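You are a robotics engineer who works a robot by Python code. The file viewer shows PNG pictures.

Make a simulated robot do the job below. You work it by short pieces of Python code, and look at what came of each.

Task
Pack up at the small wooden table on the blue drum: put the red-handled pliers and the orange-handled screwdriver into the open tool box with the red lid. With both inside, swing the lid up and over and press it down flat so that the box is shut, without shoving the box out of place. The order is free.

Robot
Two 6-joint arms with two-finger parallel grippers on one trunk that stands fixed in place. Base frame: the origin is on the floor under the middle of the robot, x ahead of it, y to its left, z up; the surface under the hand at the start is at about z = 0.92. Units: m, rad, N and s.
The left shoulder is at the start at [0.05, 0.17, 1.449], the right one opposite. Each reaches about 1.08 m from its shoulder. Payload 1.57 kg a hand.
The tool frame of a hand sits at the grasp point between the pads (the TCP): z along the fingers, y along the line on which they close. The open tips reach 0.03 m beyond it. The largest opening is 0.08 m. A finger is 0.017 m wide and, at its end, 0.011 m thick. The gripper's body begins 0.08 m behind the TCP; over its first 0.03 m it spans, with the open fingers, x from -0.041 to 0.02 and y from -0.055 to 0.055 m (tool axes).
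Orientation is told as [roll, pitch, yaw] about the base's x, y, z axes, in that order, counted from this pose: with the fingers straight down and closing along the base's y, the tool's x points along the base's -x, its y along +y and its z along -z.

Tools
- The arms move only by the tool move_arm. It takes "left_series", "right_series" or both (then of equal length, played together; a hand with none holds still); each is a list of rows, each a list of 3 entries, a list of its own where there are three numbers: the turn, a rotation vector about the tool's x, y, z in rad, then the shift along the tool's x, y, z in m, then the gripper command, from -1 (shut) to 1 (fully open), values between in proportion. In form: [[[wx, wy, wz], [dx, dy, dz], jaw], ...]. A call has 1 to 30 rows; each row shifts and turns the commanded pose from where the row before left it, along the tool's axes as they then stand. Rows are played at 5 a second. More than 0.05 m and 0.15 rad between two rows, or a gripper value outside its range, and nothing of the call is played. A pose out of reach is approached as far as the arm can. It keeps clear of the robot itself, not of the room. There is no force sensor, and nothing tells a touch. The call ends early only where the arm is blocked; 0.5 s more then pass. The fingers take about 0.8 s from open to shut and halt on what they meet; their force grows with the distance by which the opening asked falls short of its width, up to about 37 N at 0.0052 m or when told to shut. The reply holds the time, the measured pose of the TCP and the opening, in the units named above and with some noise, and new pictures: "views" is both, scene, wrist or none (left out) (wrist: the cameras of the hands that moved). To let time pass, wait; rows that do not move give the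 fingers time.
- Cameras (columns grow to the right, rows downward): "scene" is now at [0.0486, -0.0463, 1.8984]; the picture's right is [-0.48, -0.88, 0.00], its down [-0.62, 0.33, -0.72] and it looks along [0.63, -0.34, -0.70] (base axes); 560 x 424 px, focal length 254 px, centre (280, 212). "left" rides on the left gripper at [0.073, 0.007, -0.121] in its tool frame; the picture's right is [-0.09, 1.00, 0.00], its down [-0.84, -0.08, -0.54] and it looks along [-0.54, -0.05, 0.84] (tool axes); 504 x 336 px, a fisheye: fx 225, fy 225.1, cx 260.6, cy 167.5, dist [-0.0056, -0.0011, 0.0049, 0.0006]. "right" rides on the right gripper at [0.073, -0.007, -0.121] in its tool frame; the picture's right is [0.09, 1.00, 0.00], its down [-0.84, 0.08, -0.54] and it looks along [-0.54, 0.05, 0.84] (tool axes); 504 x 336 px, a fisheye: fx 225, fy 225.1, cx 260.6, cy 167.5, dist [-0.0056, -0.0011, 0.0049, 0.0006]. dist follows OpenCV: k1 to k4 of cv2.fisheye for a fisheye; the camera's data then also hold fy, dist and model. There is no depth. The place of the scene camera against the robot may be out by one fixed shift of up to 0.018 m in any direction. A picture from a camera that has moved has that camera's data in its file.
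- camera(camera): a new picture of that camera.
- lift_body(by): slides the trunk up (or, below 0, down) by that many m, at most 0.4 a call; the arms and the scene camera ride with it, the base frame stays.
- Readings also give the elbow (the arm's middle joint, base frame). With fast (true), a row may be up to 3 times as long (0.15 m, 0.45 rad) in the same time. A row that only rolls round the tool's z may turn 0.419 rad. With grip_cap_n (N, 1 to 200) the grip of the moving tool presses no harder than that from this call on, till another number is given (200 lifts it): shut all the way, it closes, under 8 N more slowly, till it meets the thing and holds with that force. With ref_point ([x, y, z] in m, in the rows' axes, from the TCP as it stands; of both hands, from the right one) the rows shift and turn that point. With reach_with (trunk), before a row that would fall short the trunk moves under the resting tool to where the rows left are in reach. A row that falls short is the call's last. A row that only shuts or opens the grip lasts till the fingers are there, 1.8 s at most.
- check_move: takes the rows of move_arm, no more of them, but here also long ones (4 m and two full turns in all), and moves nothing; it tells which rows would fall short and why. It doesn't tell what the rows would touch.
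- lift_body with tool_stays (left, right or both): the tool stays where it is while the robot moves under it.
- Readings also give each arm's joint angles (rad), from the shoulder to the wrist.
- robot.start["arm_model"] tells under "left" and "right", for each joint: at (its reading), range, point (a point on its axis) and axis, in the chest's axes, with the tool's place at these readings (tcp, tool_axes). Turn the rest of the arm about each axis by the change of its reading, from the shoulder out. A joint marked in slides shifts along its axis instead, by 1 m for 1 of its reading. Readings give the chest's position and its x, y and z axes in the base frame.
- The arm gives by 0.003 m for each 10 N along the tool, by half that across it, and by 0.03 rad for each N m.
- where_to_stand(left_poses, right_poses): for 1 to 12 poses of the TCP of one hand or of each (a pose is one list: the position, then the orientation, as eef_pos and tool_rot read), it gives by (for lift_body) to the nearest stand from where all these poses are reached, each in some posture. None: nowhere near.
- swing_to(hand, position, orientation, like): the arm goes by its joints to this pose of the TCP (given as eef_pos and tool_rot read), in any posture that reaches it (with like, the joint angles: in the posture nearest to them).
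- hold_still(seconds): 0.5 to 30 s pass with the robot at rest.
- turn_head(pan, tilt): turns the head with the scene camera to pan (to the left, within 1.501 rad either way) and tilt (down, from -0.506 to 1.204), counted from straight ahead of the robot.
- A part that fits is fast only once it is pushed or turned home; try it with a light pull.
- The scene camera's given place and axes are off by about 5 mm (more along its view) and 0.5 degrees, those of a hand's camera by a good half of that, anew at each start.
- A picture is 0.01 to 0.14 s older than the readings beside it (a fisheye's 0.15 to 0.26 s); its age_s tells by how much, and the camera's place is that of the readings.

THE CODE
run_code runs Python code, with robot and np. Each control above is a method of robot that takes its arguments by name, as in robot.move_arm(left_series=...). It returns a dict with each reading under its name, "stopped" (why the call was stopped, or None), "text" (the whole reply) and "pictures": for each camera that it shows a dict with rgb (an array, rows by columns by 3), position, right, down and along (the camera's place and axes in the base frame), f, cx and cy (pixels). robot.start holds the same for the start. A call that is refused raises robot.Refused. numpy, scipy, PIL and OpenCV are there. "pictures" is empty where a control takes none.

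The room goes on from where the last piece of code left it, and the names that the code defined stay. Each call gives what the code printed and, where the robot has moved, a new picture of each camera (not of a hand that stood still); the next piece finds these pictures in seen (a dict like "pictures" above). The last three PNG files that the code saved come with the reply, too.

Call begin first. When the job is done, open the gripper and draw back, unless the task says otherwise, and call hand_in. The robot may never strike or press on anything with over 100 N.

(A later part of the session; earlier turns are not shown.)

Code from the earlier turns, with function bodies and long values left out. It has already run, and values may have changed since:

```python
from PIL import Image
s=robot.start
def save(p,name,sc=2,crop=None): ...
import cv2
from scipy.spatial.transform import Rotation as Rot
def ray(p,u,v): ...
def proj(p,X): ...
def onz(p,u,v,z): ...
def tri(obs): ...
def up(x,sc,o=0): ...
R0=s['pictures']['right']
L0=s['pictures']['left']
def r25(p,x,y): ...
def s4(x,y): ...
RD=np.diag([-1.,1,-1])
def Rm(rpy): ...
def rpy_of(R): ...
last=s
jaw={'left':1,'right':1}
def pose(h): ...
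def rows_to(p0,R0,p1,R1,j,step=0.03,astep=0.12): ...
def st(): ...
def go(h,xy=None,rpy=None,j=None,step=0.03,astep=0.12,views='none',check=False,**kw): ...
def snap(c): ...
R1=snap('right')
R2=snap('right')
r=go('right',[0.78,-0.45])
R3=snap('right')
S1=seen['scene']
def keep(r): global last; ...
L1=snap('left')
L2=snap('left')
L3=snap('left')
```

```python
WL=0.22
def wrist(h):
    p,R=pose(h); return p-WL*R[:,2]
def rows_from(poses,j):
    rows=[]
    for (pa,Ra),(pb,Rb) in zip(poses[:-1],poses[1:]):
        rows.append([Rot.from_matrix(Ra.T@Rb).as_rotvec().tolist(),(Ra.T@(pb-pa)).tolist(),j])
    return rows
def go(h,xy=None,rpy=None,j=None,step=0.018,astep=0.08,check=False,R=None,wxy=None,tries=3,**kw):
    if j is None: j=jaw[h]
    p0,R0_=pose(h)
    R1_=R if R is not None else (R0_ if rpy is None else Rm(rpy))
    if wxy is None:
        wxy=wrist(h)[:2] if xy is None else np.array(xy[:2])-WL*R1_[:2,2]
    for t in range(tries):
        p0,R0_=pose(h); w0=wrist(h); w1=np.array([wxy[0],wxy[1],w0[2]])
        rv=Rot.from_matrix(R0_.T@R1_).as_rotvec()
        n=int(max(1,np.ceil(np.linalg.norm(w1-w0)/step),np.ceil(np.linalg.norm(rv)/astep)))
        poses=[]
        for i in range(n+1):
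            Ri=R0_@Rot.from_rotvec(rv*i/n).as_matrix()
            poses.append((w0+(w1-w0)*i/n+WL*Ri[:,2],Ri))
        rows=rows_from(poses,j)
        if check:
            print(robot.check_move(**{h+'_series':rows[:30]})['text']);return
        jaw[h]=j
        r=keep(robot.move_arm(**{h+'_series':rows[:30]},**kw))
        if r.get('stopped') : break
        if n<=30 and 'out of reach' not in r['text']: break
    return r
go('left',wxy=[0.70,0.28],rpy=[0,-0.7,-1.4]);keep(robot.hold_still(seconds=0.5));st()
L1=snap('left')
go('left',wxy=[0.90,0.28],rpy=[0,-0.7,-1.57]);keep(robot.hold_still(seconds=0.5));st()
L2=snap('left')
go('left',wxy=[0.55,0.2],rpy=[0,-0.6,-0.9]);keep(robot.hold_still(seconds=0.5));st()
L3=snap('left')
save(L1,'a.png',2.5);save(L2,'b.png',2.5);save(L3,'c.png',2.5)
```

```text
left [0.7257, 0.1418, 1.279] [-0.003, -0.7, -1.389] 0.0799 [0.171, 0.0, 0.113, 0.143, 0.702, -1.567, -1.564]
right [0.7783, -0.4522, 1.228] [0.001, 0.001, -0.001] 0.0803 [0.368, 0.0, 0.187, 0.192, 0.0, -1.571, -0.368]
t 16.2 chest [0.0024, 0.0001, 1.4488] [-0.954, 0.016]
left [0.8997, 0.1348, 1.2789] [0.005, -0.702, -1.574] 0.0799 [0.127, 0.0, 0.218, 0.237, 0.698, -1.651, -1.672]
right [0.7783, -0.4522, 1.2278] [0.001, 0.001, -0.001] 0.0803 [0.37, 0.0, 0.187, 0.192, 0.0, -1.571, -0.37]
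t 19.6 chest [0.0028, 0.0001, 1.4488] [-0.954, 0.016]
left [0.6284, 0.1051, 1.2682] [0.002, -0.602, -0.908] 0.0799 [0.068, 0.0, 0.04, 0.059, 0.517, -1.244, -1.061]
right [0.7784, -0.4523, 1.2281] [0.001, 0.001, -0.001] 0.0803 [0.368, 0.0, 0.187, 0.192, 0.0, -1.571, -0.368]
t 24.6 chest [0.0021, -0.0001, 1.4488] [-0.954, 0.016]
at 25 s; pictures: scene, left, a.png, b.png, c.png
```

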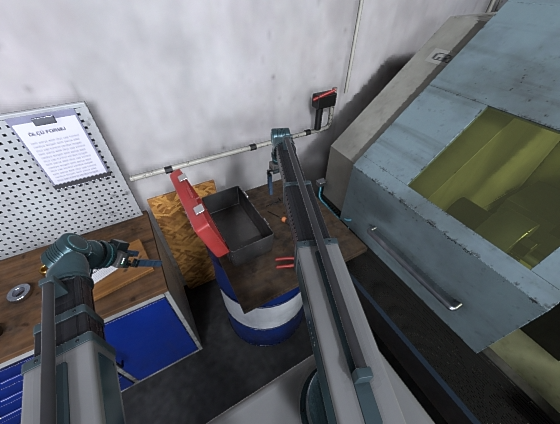

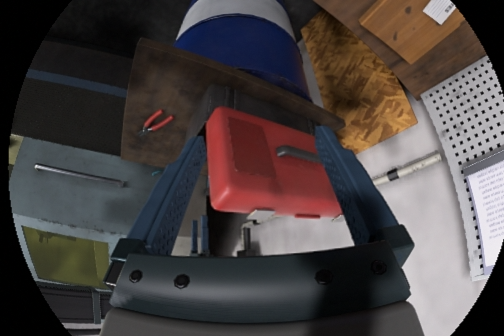

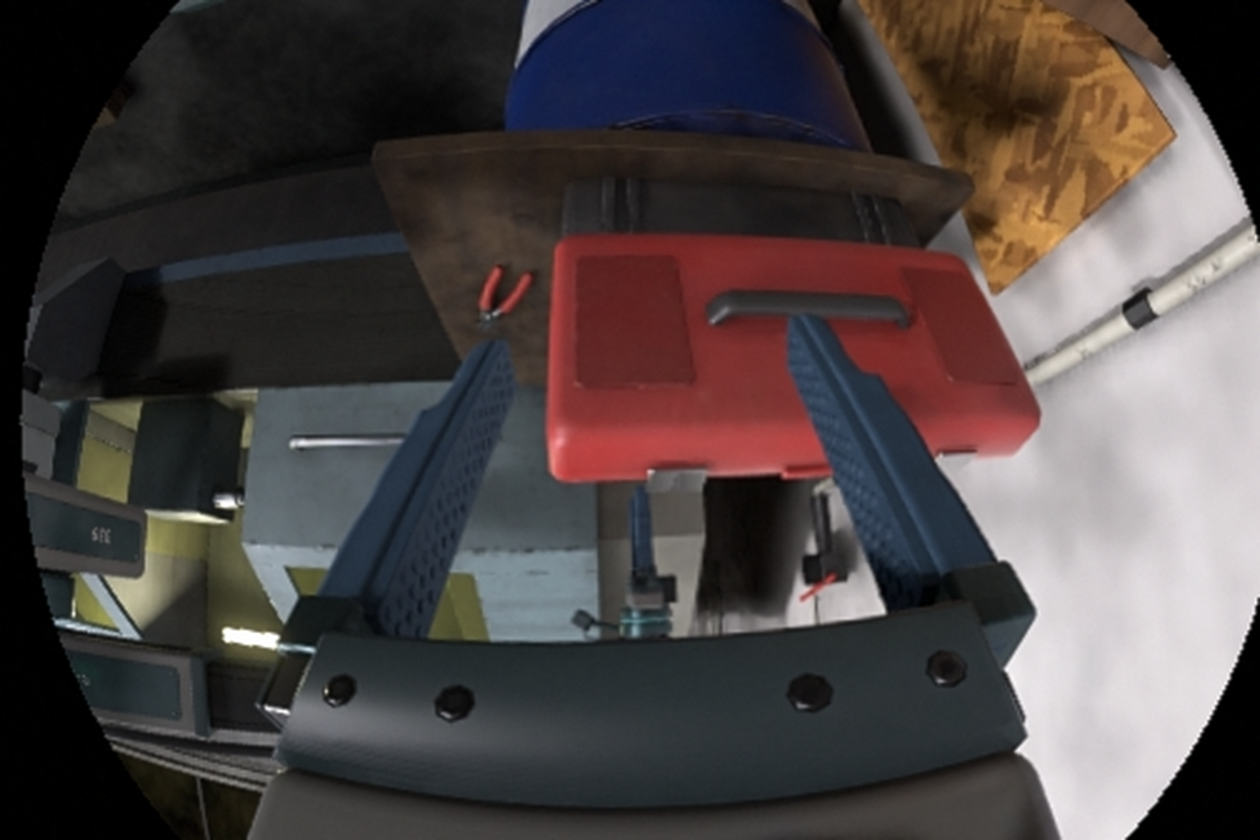

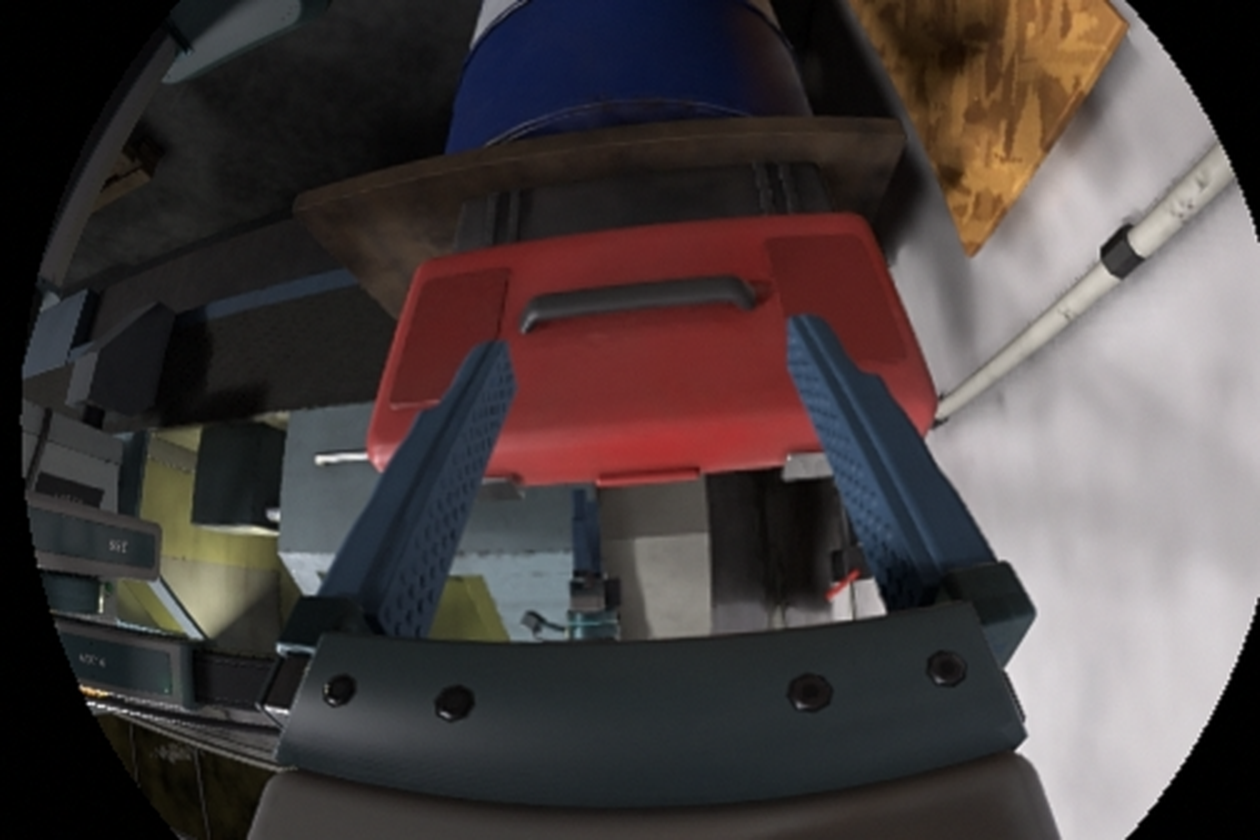

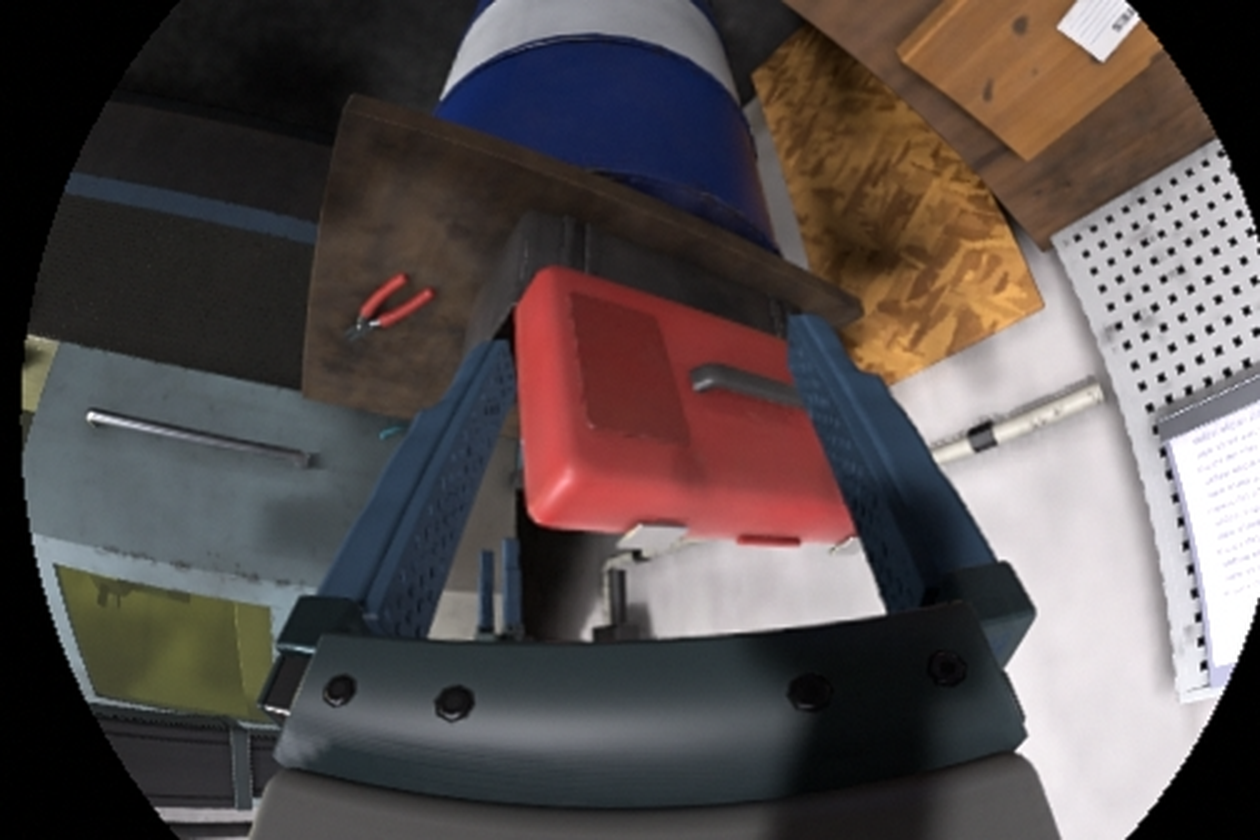

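```python
def T(n,*o): 
    X,e=tri([r25(*a) for a in o]); print(n,X,e); return X
T('patch near low-near',(L1,577,257),(L2,430,279),(L3,569,292))
T('patch near low-far',(L1,677,256),(L2,509,268),(L3,655,318))
T('patch near top-near',(L1,577,386),(L2,391,405),(L3,592,430))
T('patch near top-far',(L1,694,383),(L3,691,446))
T('patch far low-near',(L1,902,268),(L2,765,238))
T('patch far top-far',(L1,1014,383),(L2,906,360))
T('handle near foot',(L1,713,321),(L2,526,329),(L3,697,386))
T('handle far foot',(L1,905,323),(L2,750,304))
T('handle near bend',(L1,728,301),(L2,541,306),(L3,712,374))
T('handle far bend',(L1,895,306),(L2,733,287))
T('tab near',(L1,785,474),(L2,598,483),(L3,738,542))
T('tab far',(L2,698,477),(L3,799,545))
T('latch near top',(L1,706,471),(L2,517,478),(L3,687,527))
T('lid near top rim corner',(L1,556,474),(L3,537,520),(R1,1150,520))
T('table corner near left',(L1,374,160),(L2,295,213),(L3,346,108),(R2,1024,77))
T('table corner far left',(L1,973,193),(L2,903,147),(L3,862,312))
T('box bottom far',(L1,893,198),(L2,815,165))
T('box bottom near',(L1,566,184),(L2,465,204),(L3,527,211))
for n,p,x,y in [('rim far right',R3,719,600),('rim far right',R2,675,618),('latch',R3,786,207),('latch',R3,774,280),('latch2',R3,727,515),('latch2',R3,721,556),('rim back',R3,955,545)]:
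    print(n,onz(*r25(p,x,y),1.042).round(3))
for n,p,x,y in [('floor far R',R1,567,582),('floor far L',R1,725,589),('floor far',R0,455,569),('floor far',R0,611,579)]:
    print(n,onz(*r25(p,x,y),.927).round(3))
T('floor far R',(R1,567,582),(R0,455,569))
T('floor far L',(R1,725,589),(R0,611,579),(R2,827,590))
go('left',wxy=[0.47,0.24],rpy=[0,0,0]);st()
```

```text
patch near low-near [ 0.7047 -0.1064  1.0681] [[0.5, 0.3], [-0.0, 0.8], [-0.1, -1.3]]
patch near low-far [ 0.7812 -0.0993  1.0731] [[-1.1, 0.9], [0.7, 0.1], [0.8, -0.9]]
patch near top-near [ 0.704  -0.0677  1.1949] [[0.2, 0.9], [0.1, 0.9], [0.1, -2.0]]
patch near top-far [ 0.7817 -0.0707  1.1933] [[0.2, 1.0], [0.0, -1.0]]
patch far low-near [ 0.9836 -0.0872  1.0766] [[0.0, -0.2], [0.0, 0.3]]
patch far top-far [ 1.0659 -0.0725  1.1906] [[-0.0, -0.1], [0.0, 0.1]]
handle near foot [ 0.8018 -0.082   1.1394] [[-0.2, 0.2], [0.1, -0.0], [0.2, -0.2]]
handle far foot [ 0.9619 -0.0752  1.1392] [[-0.0, 0.2], [0.0, -0.2]]
handle near bend [ 0.8141 -0.077   1.1261] [[0.1, 0.7], [0.1, 0.7], [0.2, -1.3]]
handle far bend [ 0.9508 -0.0678  1.1285] [[-0.0, 0.3], [-0.0, -0.4]]
tab near [ 0.8483 -0.1033  1.251 ] [[-0.9, 0.7], [0.5, 0.1], [0.5, -0.7]]
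tab far [ 0.9156 -0.1018  1.2526] [[0.0, 0.3], [-0.0, -0.2]]
latch near top [ 0.7914 -0.0956  1.2458] [[0.7, -0.5], [-0.3, 0.4], [-0.4, 0.1]]
lid near top rim corner [ 0.6822 -0.1043  1.2433] [[-3.1, -0.0], [-0.9, -3.2], [-1.4, 8.6]]
table corner near left [ 0.4908 -0.1311  0.9165] [[-0.5, 0.2], [0.1, -0.4], [0.6, 0.4], [0.1, -0.4]]
table corner far left [ 1.164  -0.1362  0.9203] [[-0.7, 0.1], [-0.0, -2.1], [-0.0, 1.5]]
box bottom far [ 1.0773 -0.1865  0.9081] [[-0.1, 0.6], [-0.0, -0.7]]
box bottom near [ 0.6915 -0.1856  0.9192] [[0.5, 0.2], [-0.1, 0.4], [-0.2, -0.7]]
rim far right [ 1.078 -0.366  1.042]
rim far right [ 0.984 -0.376  1.042]
latch [ 0.755 -0.379  1.042]
latch [ 0.798 -0.378  1.042]
latch2 [ 0.978 -0.377  1.042]
latch2 [ 1.022 -0.374  1.042]
rim back [ 1.006 -0.163  1.042]
floor far R [ 1.076 -0.361  0.927]
floor far L [ 1.071 -0.179  0.927]
floor far [ 1.079 -0.362  0.927]
floor far [ 1.068 -0.177  0.927]
floor far R [ 1.0758 -0.361   0.9283] [[-0.0, 0.3], [0.0, -0.3]]
floor far L [ 1.0702 -0.1778  0.9281] [[0.4, 0.1], [-0.2, 0.8], [-0.2, -0.8]]
left [0.4704, 0.2398, 1.2286] [0.001, 0.005, 0.004] 0.0799 [0.164, 0.0, 0.003, 0.021, -0.002, -1.574, -0.161]
right [0.7785, -0.4523, 1.2281] [0.001, 0.001, -0.001] 0.0803 [0.368, 0.0, 0.188, 0.192, 0.0, -1.571, -0.368]
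t 28.0 chest [0.0021, -0.0001, 1.4488] [-0.954, 0.016]
at 28 s; pictures: scene, left
```

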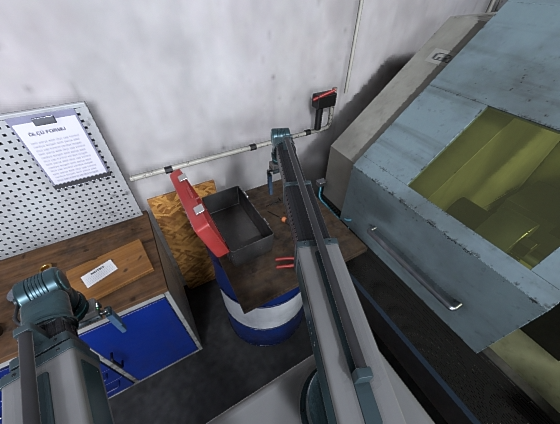

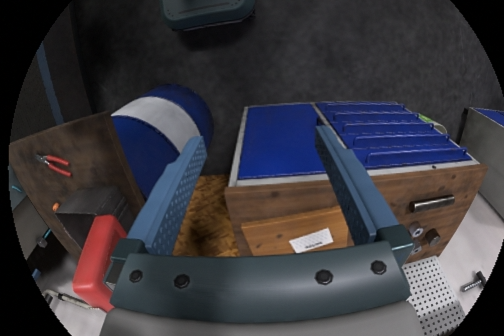

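```python
def ortho(p,x0,x1,y0,y1,z,res=0.0004,name=None,marks=(),grid=0.02):
    # picture up = +x, left = +y
    xs=np.arange(x1,x0,-res); ys=np.arange(y1,y0,-res)
    X,Y=np.meshgrid(xs,ys,indexing='ij')
    uv=proj(p,np.stack([X,Y,np.full_like(X,z)],-1)).astype(np.float32)
    im=cv2.remap(np.ascontiguousarray(p['rgb']),uv[...,0],uv[...,1],cv2.INTER_CUBIC)
    im=(255*(im/255.)**0.8).astype(np.uint8)
    for gx in np.arange(np.ceil(x0/grid)*grid,x1,grid):
        r=int(round((x1-gx)/res)); cv2.line(im,(0,r),(12,r),(255,255,0),1); cv2.putText(im,'%.2f'%gx,(14,r+4),0,0.4,(255,255,0),1)
        for gy in np.arange(np.ceil(y0/grid)*grid,y1,grid):
            c=int(round((y1-gy)/res)); cv2.circle(im,(c,r),1,(255,255,0),-1)
    for gy in np.arange(np.ceil(y0/grid)*grid,y1,grid):
        c=int(round((y1-gy)/res)); cv2.putText(im,'%.2f'%gy,(c-20,12),0,0.4,(255,255,0),1)
    for m in marks:
        cv2.drawMarker(im,(int(round((y1-m[1])/res)),int(round((x1-m[0])/res))),(0,255,0),cv2.MARKER_CROSS,12,1)
    if name: Image.fromarray(im).save(name)
    return im
def lift(dz):
    return keep(robot.lift_body(by=float(dz)))
def toz(z,h='right'):
    return lift(z-last[h+'_eef_pos'][2])
yawP=np.radians(67.3)
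gP=np.array([0.5548,-0.5039])+0.088*np.array([np.cos(yawP),np.sin(yawP)]);print(gP)
go('right',gP,[0,0,yawP]);st()
toz(1.07);keep(robot.hold_still(seconds=0.5));st()
P1=snap('right');save(P1,'a.png',2.5)
ortho(P1,0.48,0.70,-0.56,-0.28,0.93,name='b.png',marks=[gP]);
```

```text
[ 0.58875973 -0.42271665]
>> right hand out of reach, approached as far as the arm can: row 15 (row 15: the arm can't take that pose from this posture; short by 0.007 m and 0.035 rad)
left [0.4701, 0.2397, 1.2289] [0.001, 0.003, 0.004] 0.0799 [0.164, 0.0, 0.003, 0.021, -0.002, -1.574, -0.161]
right [0.5883, -0.4223, 1.2275] [-0.003, 0.0, 1.179] 0.0803 [0.44, 0.0, 0.094, 0.098, 0.0, -1.567, -1.618]
t 32.0 chest [0.0017, -0.0011, 1.4494] [-0.954, 0.016]
left [0.4694, 0.2401, 1.0708] [0.001, 0.003, 0.004] 0.0799 [0.164, 0.0, 0.005, 0.021, -0.002, -1.574, -0.161]
right [0.5872, -0.4243, 1.0704] [-0.003, 0.0, 1.177] 0.0803 [0.442, 0.0, 0.094, 0.098, 0.0, -1.567, -1.618]
t 34.8 chest [0.0009, 0.0, 1.2915] [-0.797, 0.173]
at 35 s; pictures: scene, right, left, a.png, b.png
```

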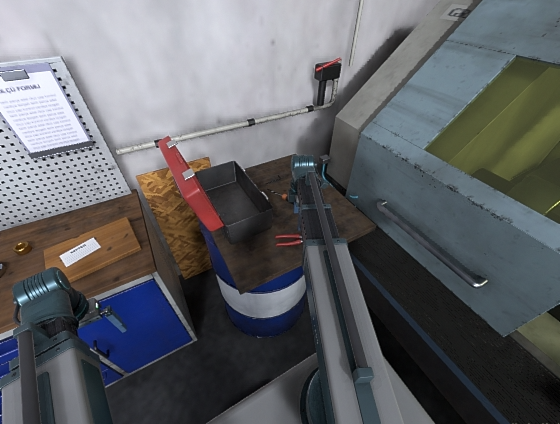

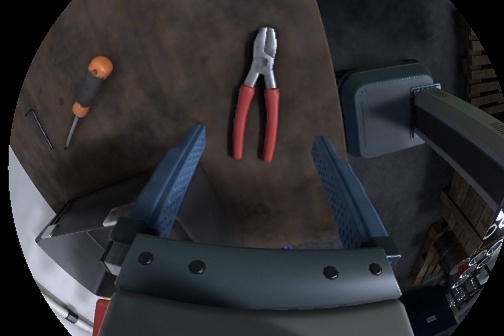

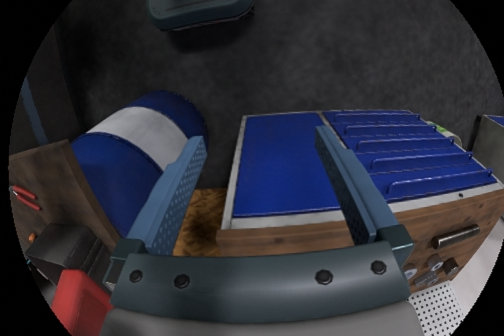

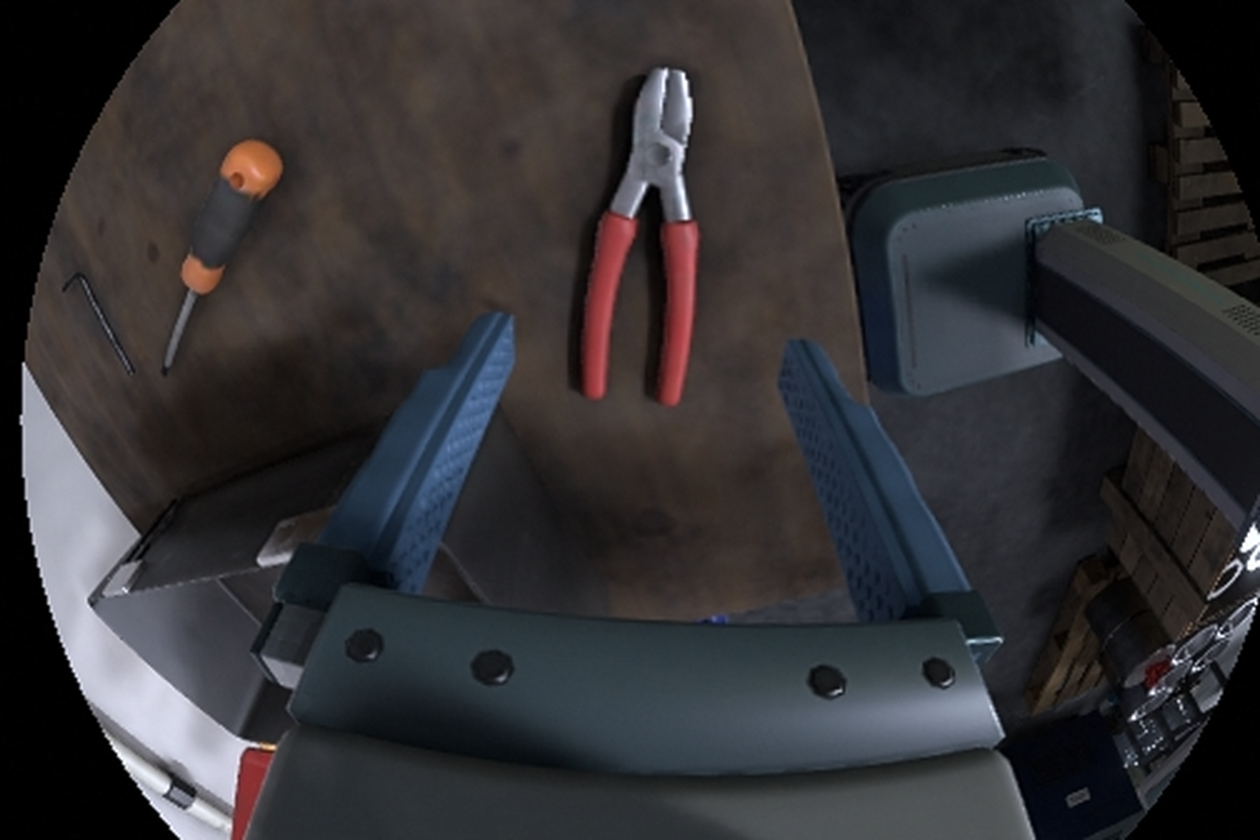

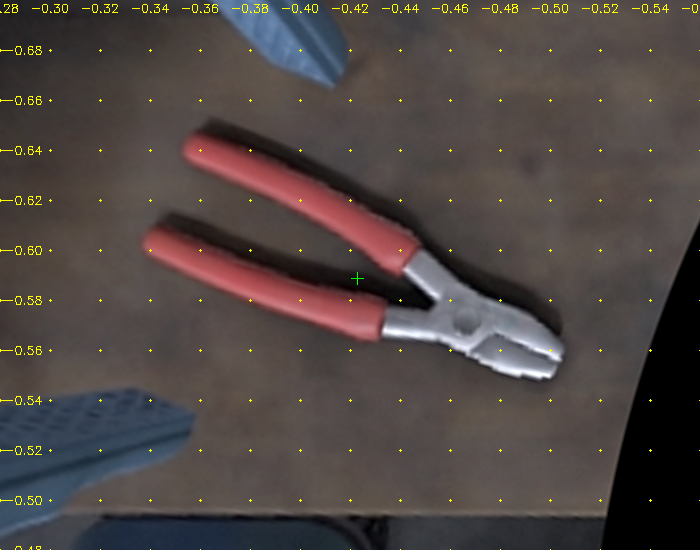

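```python
T('pivot',(R0,293,97),(R1,442,84),(R2,609,79),(P1,660,154))
T('h1',(R0,431,122),(R1,604,128),(R2,775,144),(P1,668,395))
T('h2',(R0,410,170),(R1,578,175),(R2,746,189),(R3,801,33),(P1,594,390))
T('knot',(R0,550,170),(R1,725,187),(R2,876,209),(R3,932,66),(P1,655,522))
T('knot2',(R2,567,165),(P1,511,149))
T('knot3',(R2,502,441),(R3,523,319),(P1,152,250))
T('sd hole',(R0,241,322),(R1,357,326),(R3,524,176),(P1,237,181))
T('sd tip',(R0,344,464),(R2,579,490),(R3,611,380),(P1,165,373))
gP=np.array([0.5925,-0.4205])
toz(0.975);go('right',gP,[0,0,yawP]);keep(robot.hold_still(seconds=0.5));st()
P2=snap('right');save(P2,'a.png',2.5)
ortho(P2,0.48,0.70,-0.56,-0.28,0.93,name='b.png',marks=[gP]);
```

```text
pivot [ 0.5683 -0.4655  0.9303] [[0.5, -0.0], [-0.9, 0.4], [-0.1, 0.7], [2.1, 0.2]]
h1 [ 0.6016 -0.3415  0.927 ] [[0.1, 0.9], [-0.2, 0.4], [-0.4, -0.2], [1.7, 0.1]]
h2 [ 0.6384 -0.3581  0.9305] [[0.1, 0.6], [-0.4, 0.7], [0.1, -0.4], [-0.4, 0.0], [1.5, 0.2]]
knot [ 0.6382 -0.2484  0.9217] [[-0.2, 0.0], [-0.2, 0.2], [0.3, -0.3], [-0.6, 0.8], [1.1, 0.4]]
knot2 [ 0.6333 -0.4912  0.9325] [[-0.1, 0.1], [0.2, 0.1]]
knot3 [ 0.8866 -0.5474  0.9253] [[0.0, -0.6], [-0.0, 0.4], [-0.3, 0.3]]
sd hole [ 0.7627 -0.5407  0.9532] [[-0.4, 0.3], [-0.4, 1.4], [0.6, -0.3], [2.3, -1.0]]
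sd tip [ 0.936  -0.4714  0.9285] [[-0.2, 0.3], [0.5, -0.5], [-0.1, 0.2], [-0.1, -0.3]]
left [0.4704, 0.239, 0.9762] [0.001, 0.003, 0.004] 0.0799 [0.164, 0.0, 0.003, 0.021, -0.002, -1.574, -0.161]
right [0.593, -0.4196, 0.9753] [0.01, -0.001, 1.176] 0.0803 [0.429, 0.0, 0.098, 0.101, 0.002, -1.578, -1.607]
t 37.6 chest [0.0015, -0.0002, 1.1958] [-0.701, 0.269]
at 38 s; pictures: scene, right, left, a.png, b.png
```

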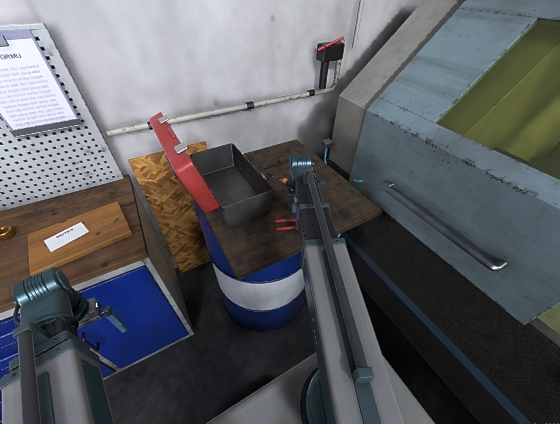

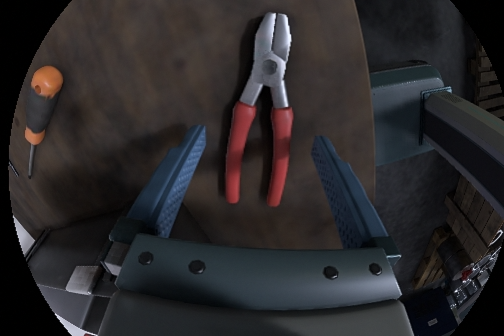

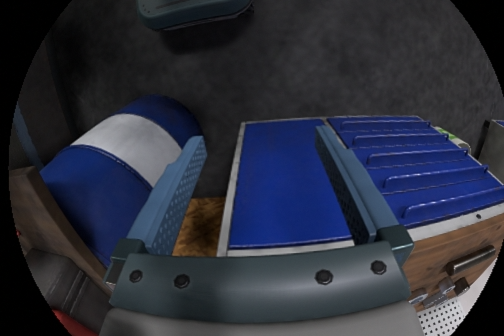

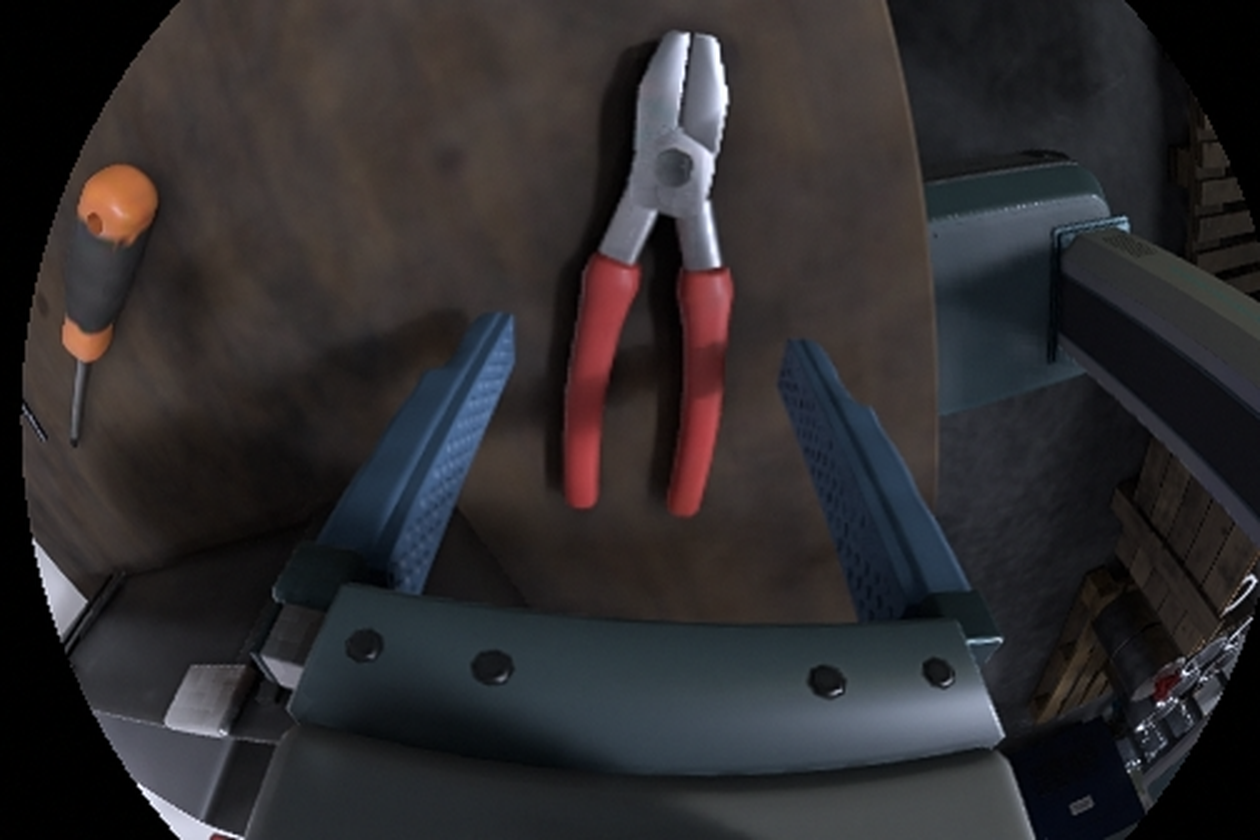

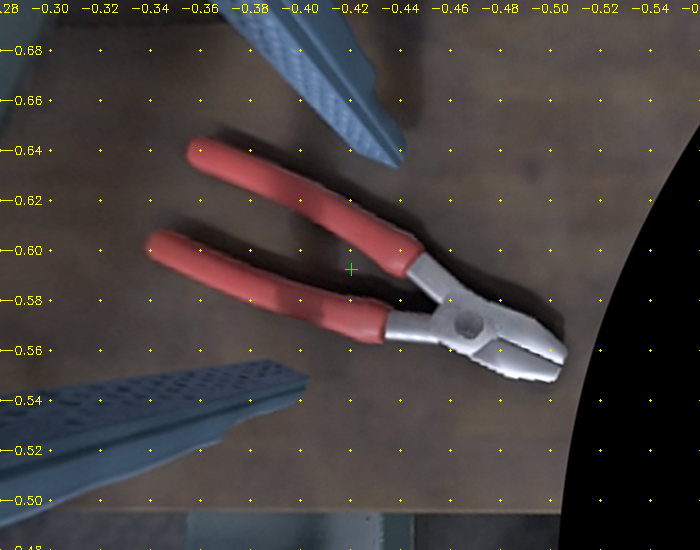

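```python
def grip(h,j,n=1,**kw):
    jaw[h]=j
    return keep(robot.move_arm(**{h+'_series':[[[0,0,0],[0,0,0],j]]*n},**kw))
toz(0.9535);st()
grip('right',-1,2,grip_cap_n=30);keep(robot.hold_still(seconds=0.5));st()
P3=snap('right')
lift(0.04);keep(robot.hold_still(seconds=0.5));st()
P4=snap('right')
save(P3,'a.png',2);save(P4,'b.png',2)
```

```text
left [0.4697, 0.2397, 0.9527] [0.001, 0.003, 0.004] 0.0799 [0.164, 0.0, 0.003, 0.021, -0.002, -1.574, -0.161]
right [0.5931, -0.4196, 0.9532] [0.01, -0.001, 1.176] 0.0803 [0.431, 0.0, 0.098, 0.101, 0.002, -1.578, -1.607]
t 38.6 chest [0.0017, -0.0001, 1.174] [-0.679, 0.291]
left [0.4698, 0.2398, 0.9531] [0.001, 0.003, 0.004] 0.0799 [0.164, 0.0, 0.003, 0.021, -0.002, -1.574, -0.161]
right [0.5936, -0.4194, 0.9536] [0.008, 0.001, 1.176] 0.0497 [0.429, 0.0, 0.098, 0.101, 0.0, -1.576, -1.606]
t 41.0 chest [0.0017, -0.0002, 1.1744] [-0.679, 0.291]
left [0.4711, 0.2398, 0.9941] [0.001, 0.003, 0.004] 0.0799 [0.164, 0.0, 0.003, 0.021, -0.002, -1.574, -0.162]
right [0.5933, -0.42, 0.9931] [0.008, 0.001, 1.176] 0.0497 [0.429, 0.0, 0.098, 0.101, 0.0, -1.576, -1.606]
t 42.7 chest [0.0009, -0.0012, 1.214] [-0.719, 0.251]
at 43 s; pictures: scene, right, left, a.png, b.png
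```

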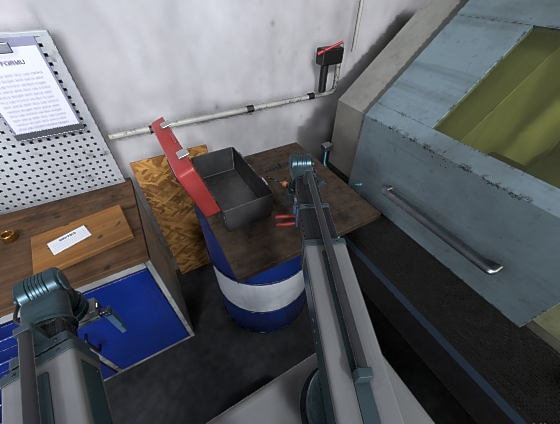

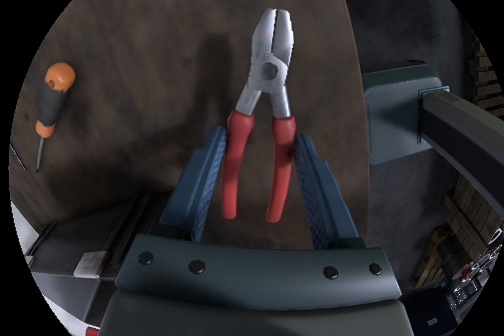

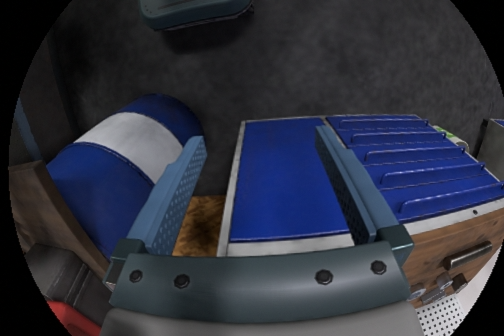

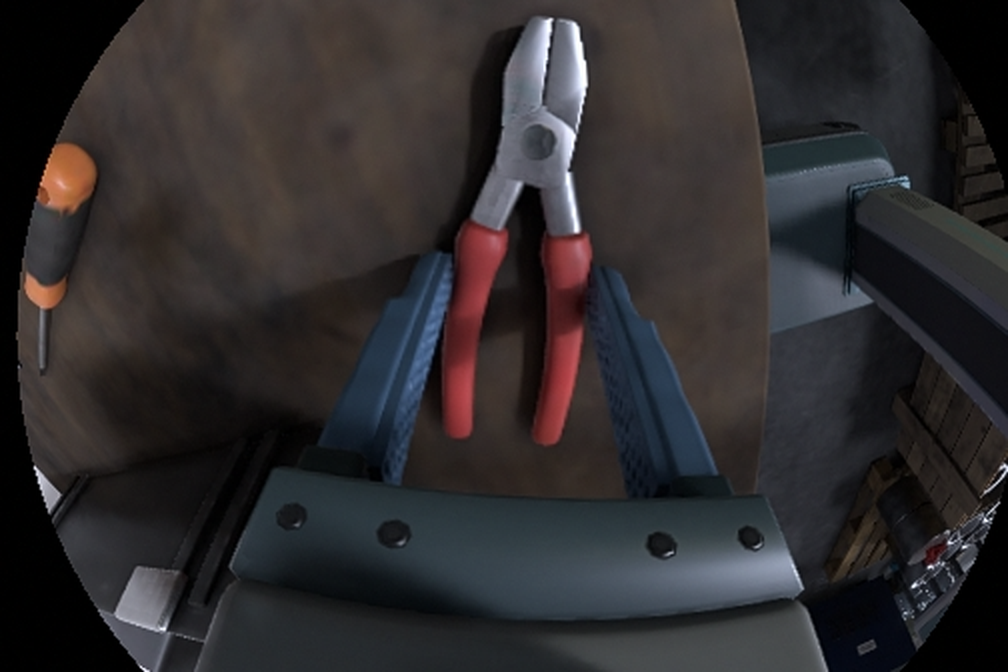

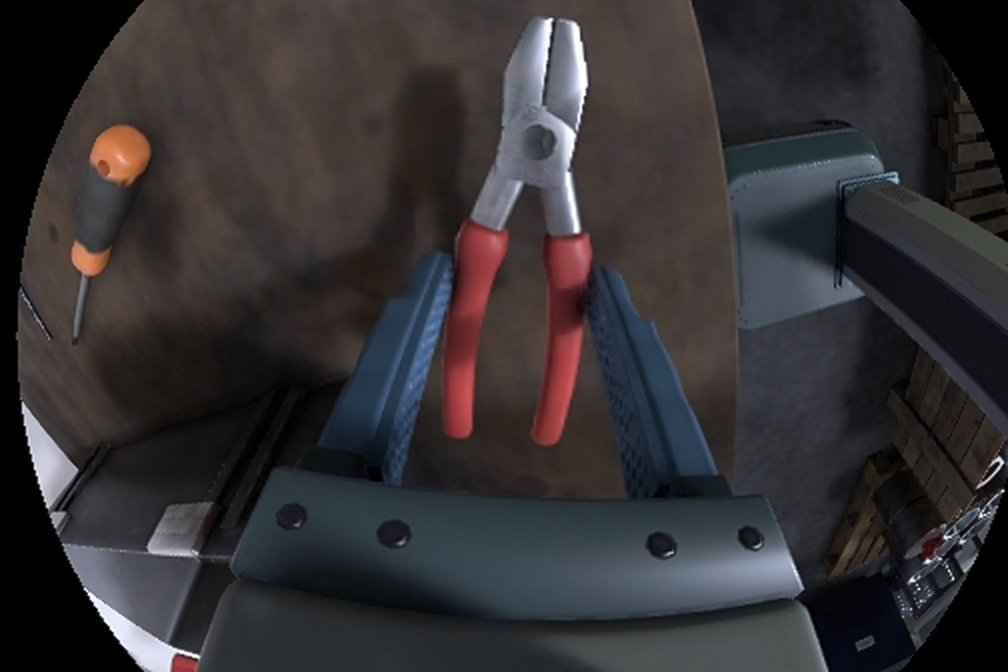

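```python
toz(1.125)
go('right',[0.72,-0.33],[0,0,0.5],step=0.014,astep=0.06)
go('right',[0.812,-0.25],[0,0,0.0],step=0.014,astep=0.06);keep(robot.hold_still(seconds=0.5));st()
P5=snap('right');save(P5,'a.png',2.5)
ortho(P5,0.64,1.12,-0.42,-0.12,1.042,res=0.0006,name='b.png',marks=[(0.812,-0.25)],grid=0.04);
```

```text
left [0.47, 0.2391, 1.1258] [0.001, 0.003, 0.004] 0.0799 [0.164, 0.0, 0.003, 0.021, -0.002, -1.573, -0.161]
right [0.8113, -0.2495, 1.1256] [0.001, 0.001, -0.001] 0.0497 [0.105, 0.0, 0.18, 0.183, 0.0, -1.571, -0.103]
t 50.6 chest [0.0025, -0.0007, 1.3456] [-0.851, 0.119]
at 51 s; pictures: scene, right, left, a.png, b.png
```

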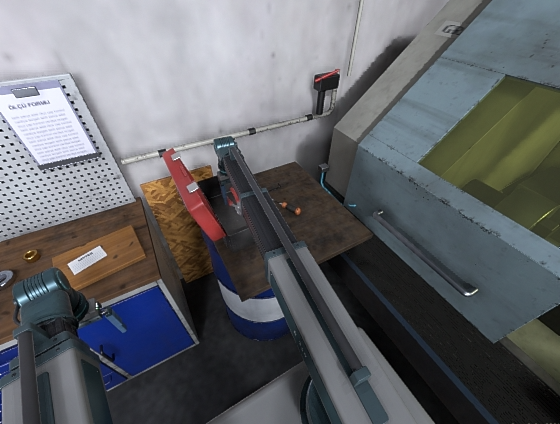

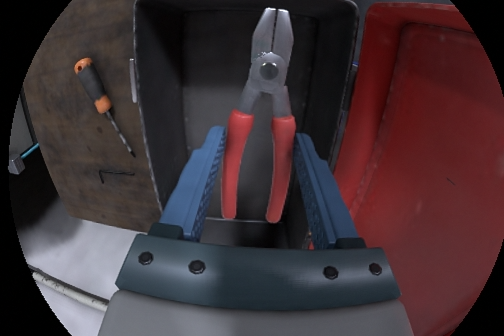

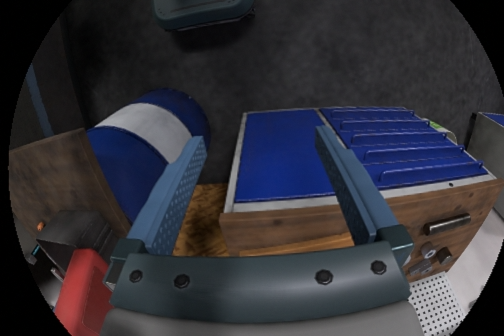

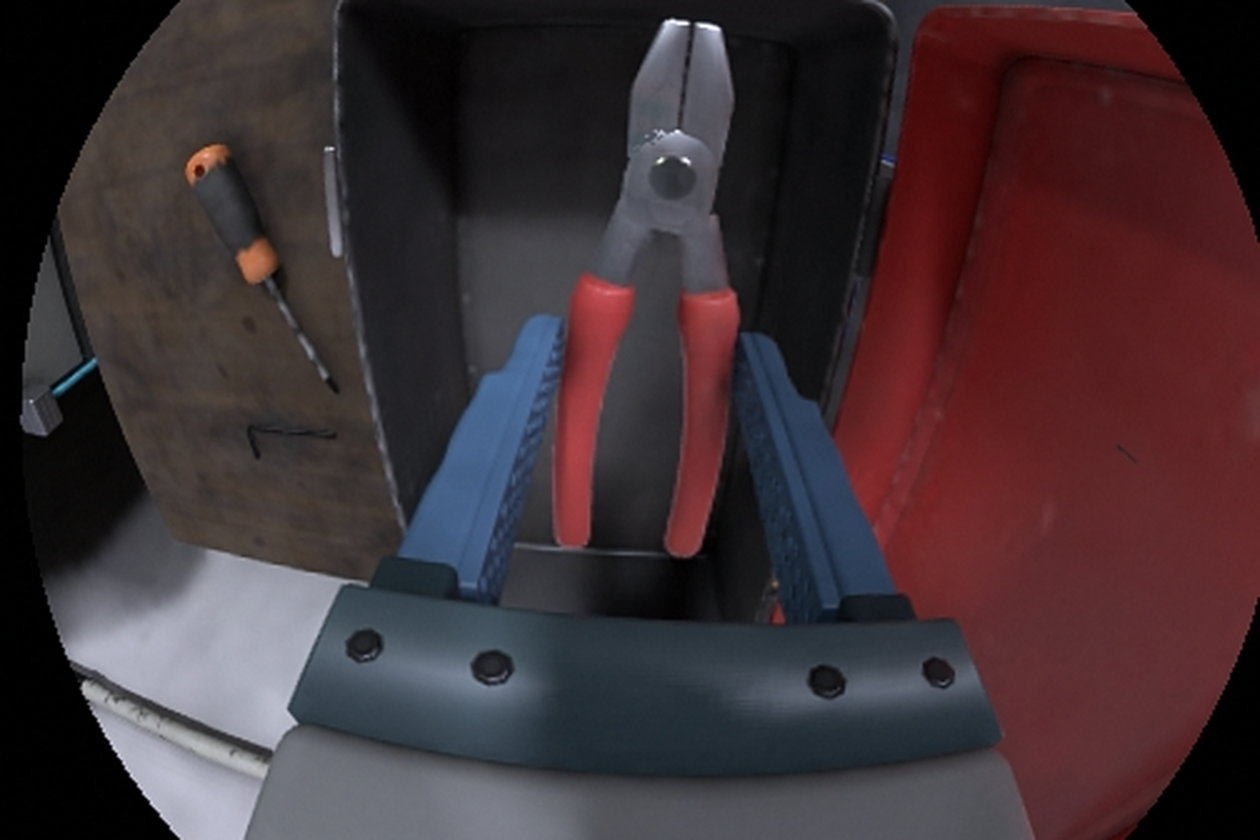

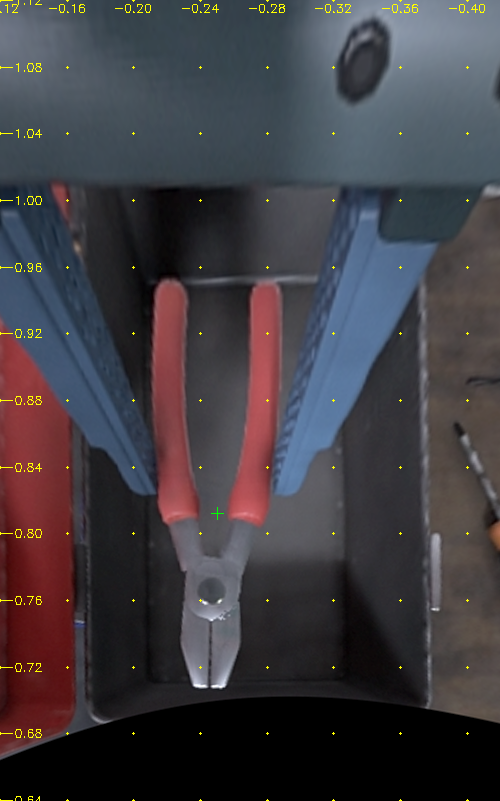

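```python
toz(1.01);st()
P6=snap('right');save(P6,'a.png',2)
toz(0.9625);keep(robot.hold_still(seconds=0.5));st()
P7=snap('right');save(P7,'b.png',2)
save(snap('scene'),'s.png',5,(130,100,330,300))
```

```text
left [0.4713, 0.24, 1.0097] [0.001, 0.003, 0.004] 0.0799 [0.166, 0.0, 0.003, 0.021, -0.002, -1.573, -0.162]
right [0.8101, -0.2486, 1.0094] [0.001, -0.001, -0.001] 0.0497 [0.105, 0.0, 0.18, 0.183, 0.0, -1.571, -0.103]
t 52.4 chest [0.0009, 0.0006, 1.2317] [-0.736, 0.234]
left [0.47, 0.2404, 0.963] [0.001, 0.003, 0.004] 0.0799 [0.164, 0.0, 0.003, 0.021, -0.002, -1.573, -0.161]
right [0.8102, -0.2502, 0.9623] [0.001, 0.001, -0.001] 0.0497 [0.103, 0.0, 0.18, 0.183, 0.0, -1.571, -0.103]
t 54.1 chest [0.0018, -0.0005, 1.1831] [-0.689, 0.281]
at 54 s; pictures: scene, right, left, a.png, b.png, s.png
```

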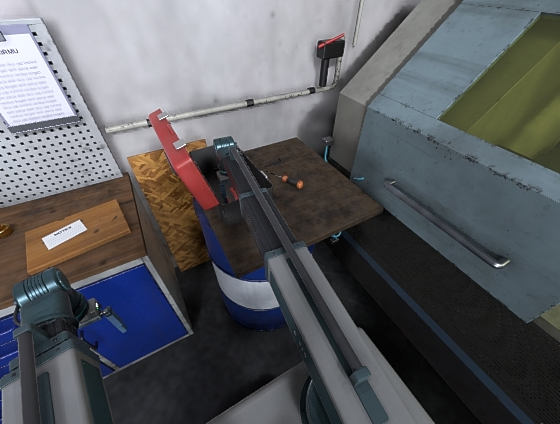

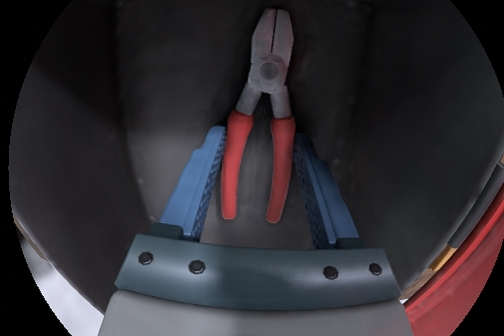

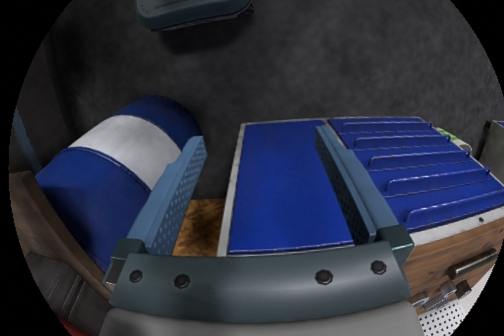

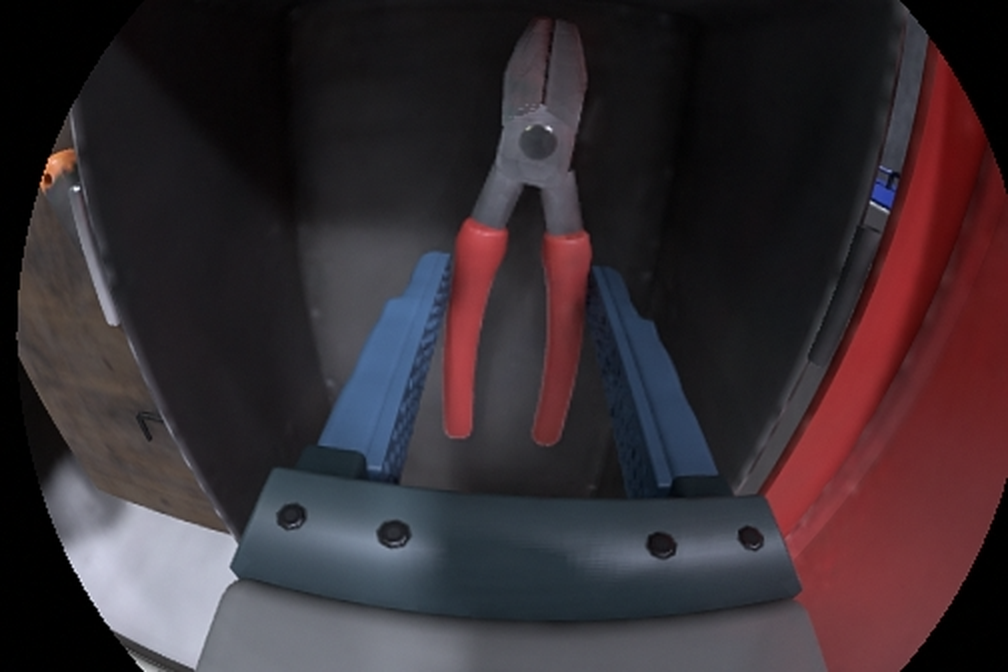

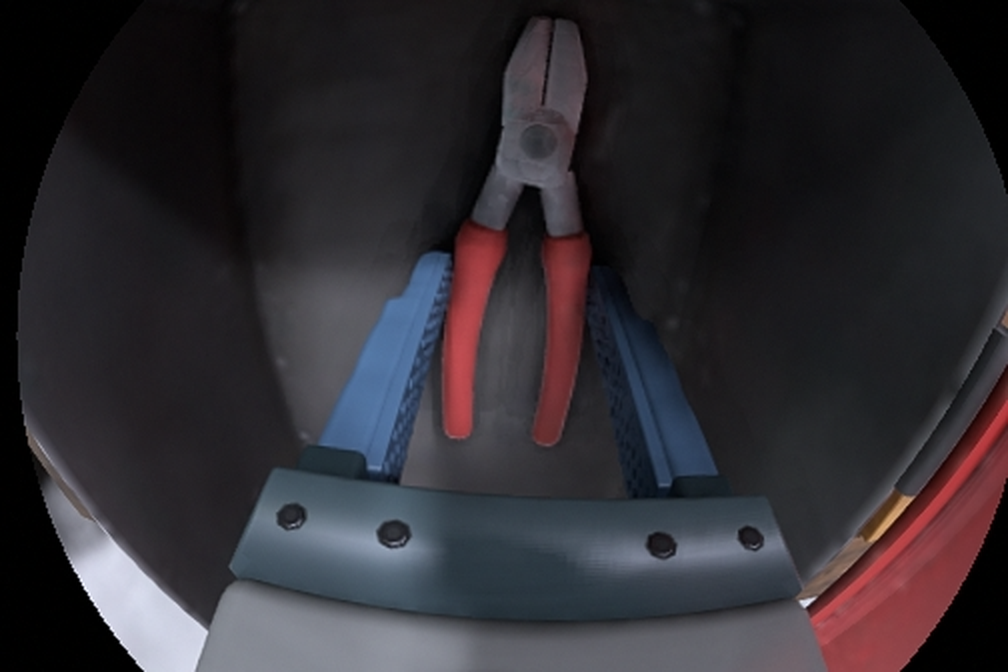

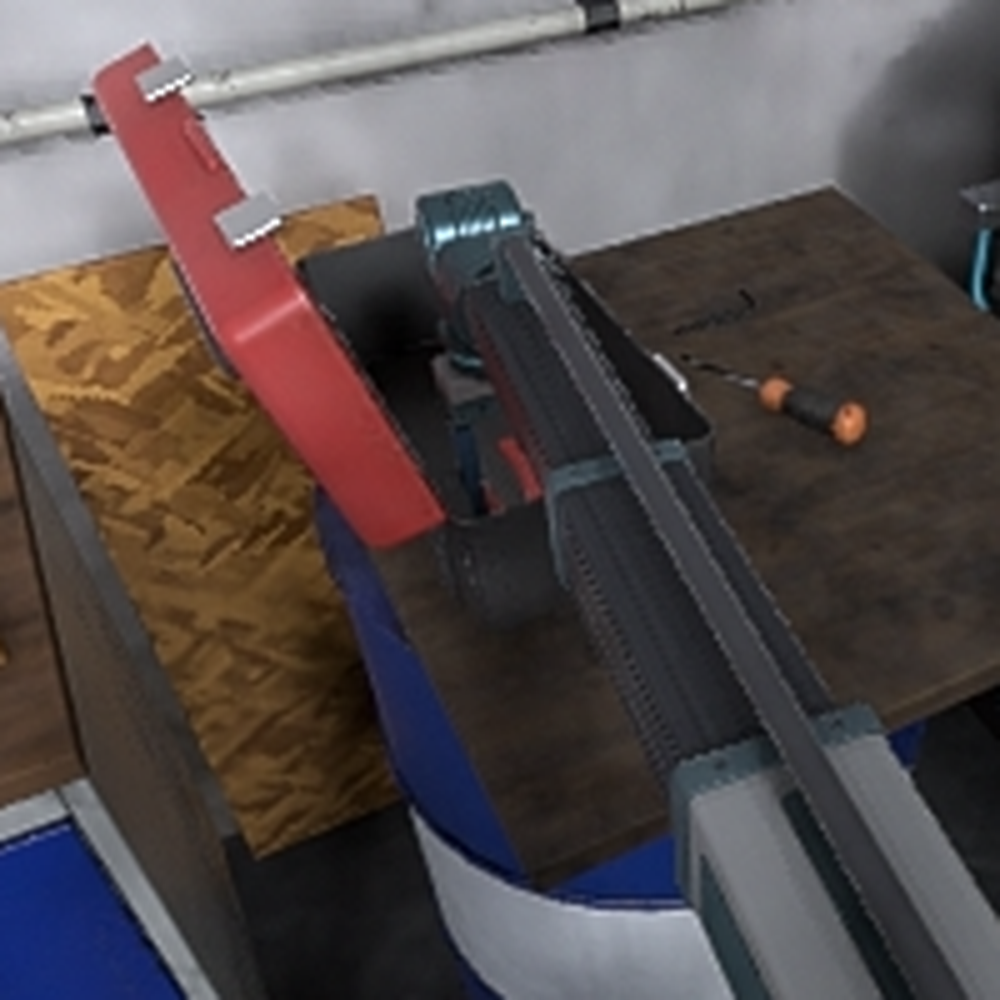

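```python
lift(-0.003);st()
grip('right',0.65,2);keep(robot.hold_still(seconds=0.5));st()
P8=snap('right');save(P8,'a.png',2)
toz(1.125);st()
P9=snap('right');save(P9,'b.png',2)
yawS=np.arctan2(-0.4714+0.543,0.936-0.7634);print(yawS)
gS=np.array([0.7634,-0.543])+0.04*np.array([np.cos(yawS),np.sin(yawS)]);print(gS)
go('right',gS,[0,0,yawS],j=1);toz(1.05);keep(robot.hold_still(seconds=0.5));st()
Q1=snap('right')
ortho(Q1,0.72,1.0,-0.62,-0.40,0.937,name='c.png',marks=[gS]);
```

```text
left [0.4704, 0.24, 0.9593] [0.001, 0.003, 0.004] 0.0799 [0.164, 0.0, 0.003, 0.021, -0.002, -1.573, -0.161]
right [0.8088, -0.249, 0.9596] [0.001, 0.001, -0.001] 0.0497 [0.105, 0.0, 0.18, 0.183, 0.0, -1.571, -0.103]
t 54.9 chest [0.0015, 0.0004, 1.181] [-0.686, 0.284]
left [0.4704, 0.2401, 0.9592] [0.001, 0.003, 0.004] 0.0799 [0.164, 0.0, 0.003, 0.021, -0.002, -1.573, -0.161]
right [0.8112, -0.2481, 0.9592] [-0.004, -0.005, -0.002] 0.0658 [0.103, 0.0, 0.18, 0.183, -0.003, -1.564, -0.101]
t 56.4 chest [0.0014, 0.0005, 1.1809] [-0.686, 0.284]
left [0.4707, 0.2391, 1.1254] [0.001, 0.003, 0.004] 0.0799 [0.164, 0.0, 0.003, 0.021, -0.002, -1.573, -0.161]
right [0.8097, -0.2492, 1.1253] [-0.004, -0.005, -0.002] 0.0658 [0.103, 0.0, 0.178, 0.182, -0.003, -1.564, -0.101]
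t 58.9 chest [0.0022, 0.0001, 1.3461] [-0.852, 0.118]
0.3932268199712816
[ 0.8003471  -0.52767316]
left [0.4697, 0.2399, 1.0518] [0.001, 0.003, 0.004] 0.0799 [0.166, 0.0, 0.003, 0.021, -0.002, -1.573, -0.162]
right [0.7983, -0.5281, 1.0514] [0.006, -0.002, 0.389] 0.08 [0.447, 0.0, 0.213, 0.216, 0.007, -1.573, -0.836]
t 64.4 chest [0.0011, -0.0009, 1.2711] [-0.778, 0.192]
at 64 s; pictures: scene, right, left, a.png, b.png, c.png
```

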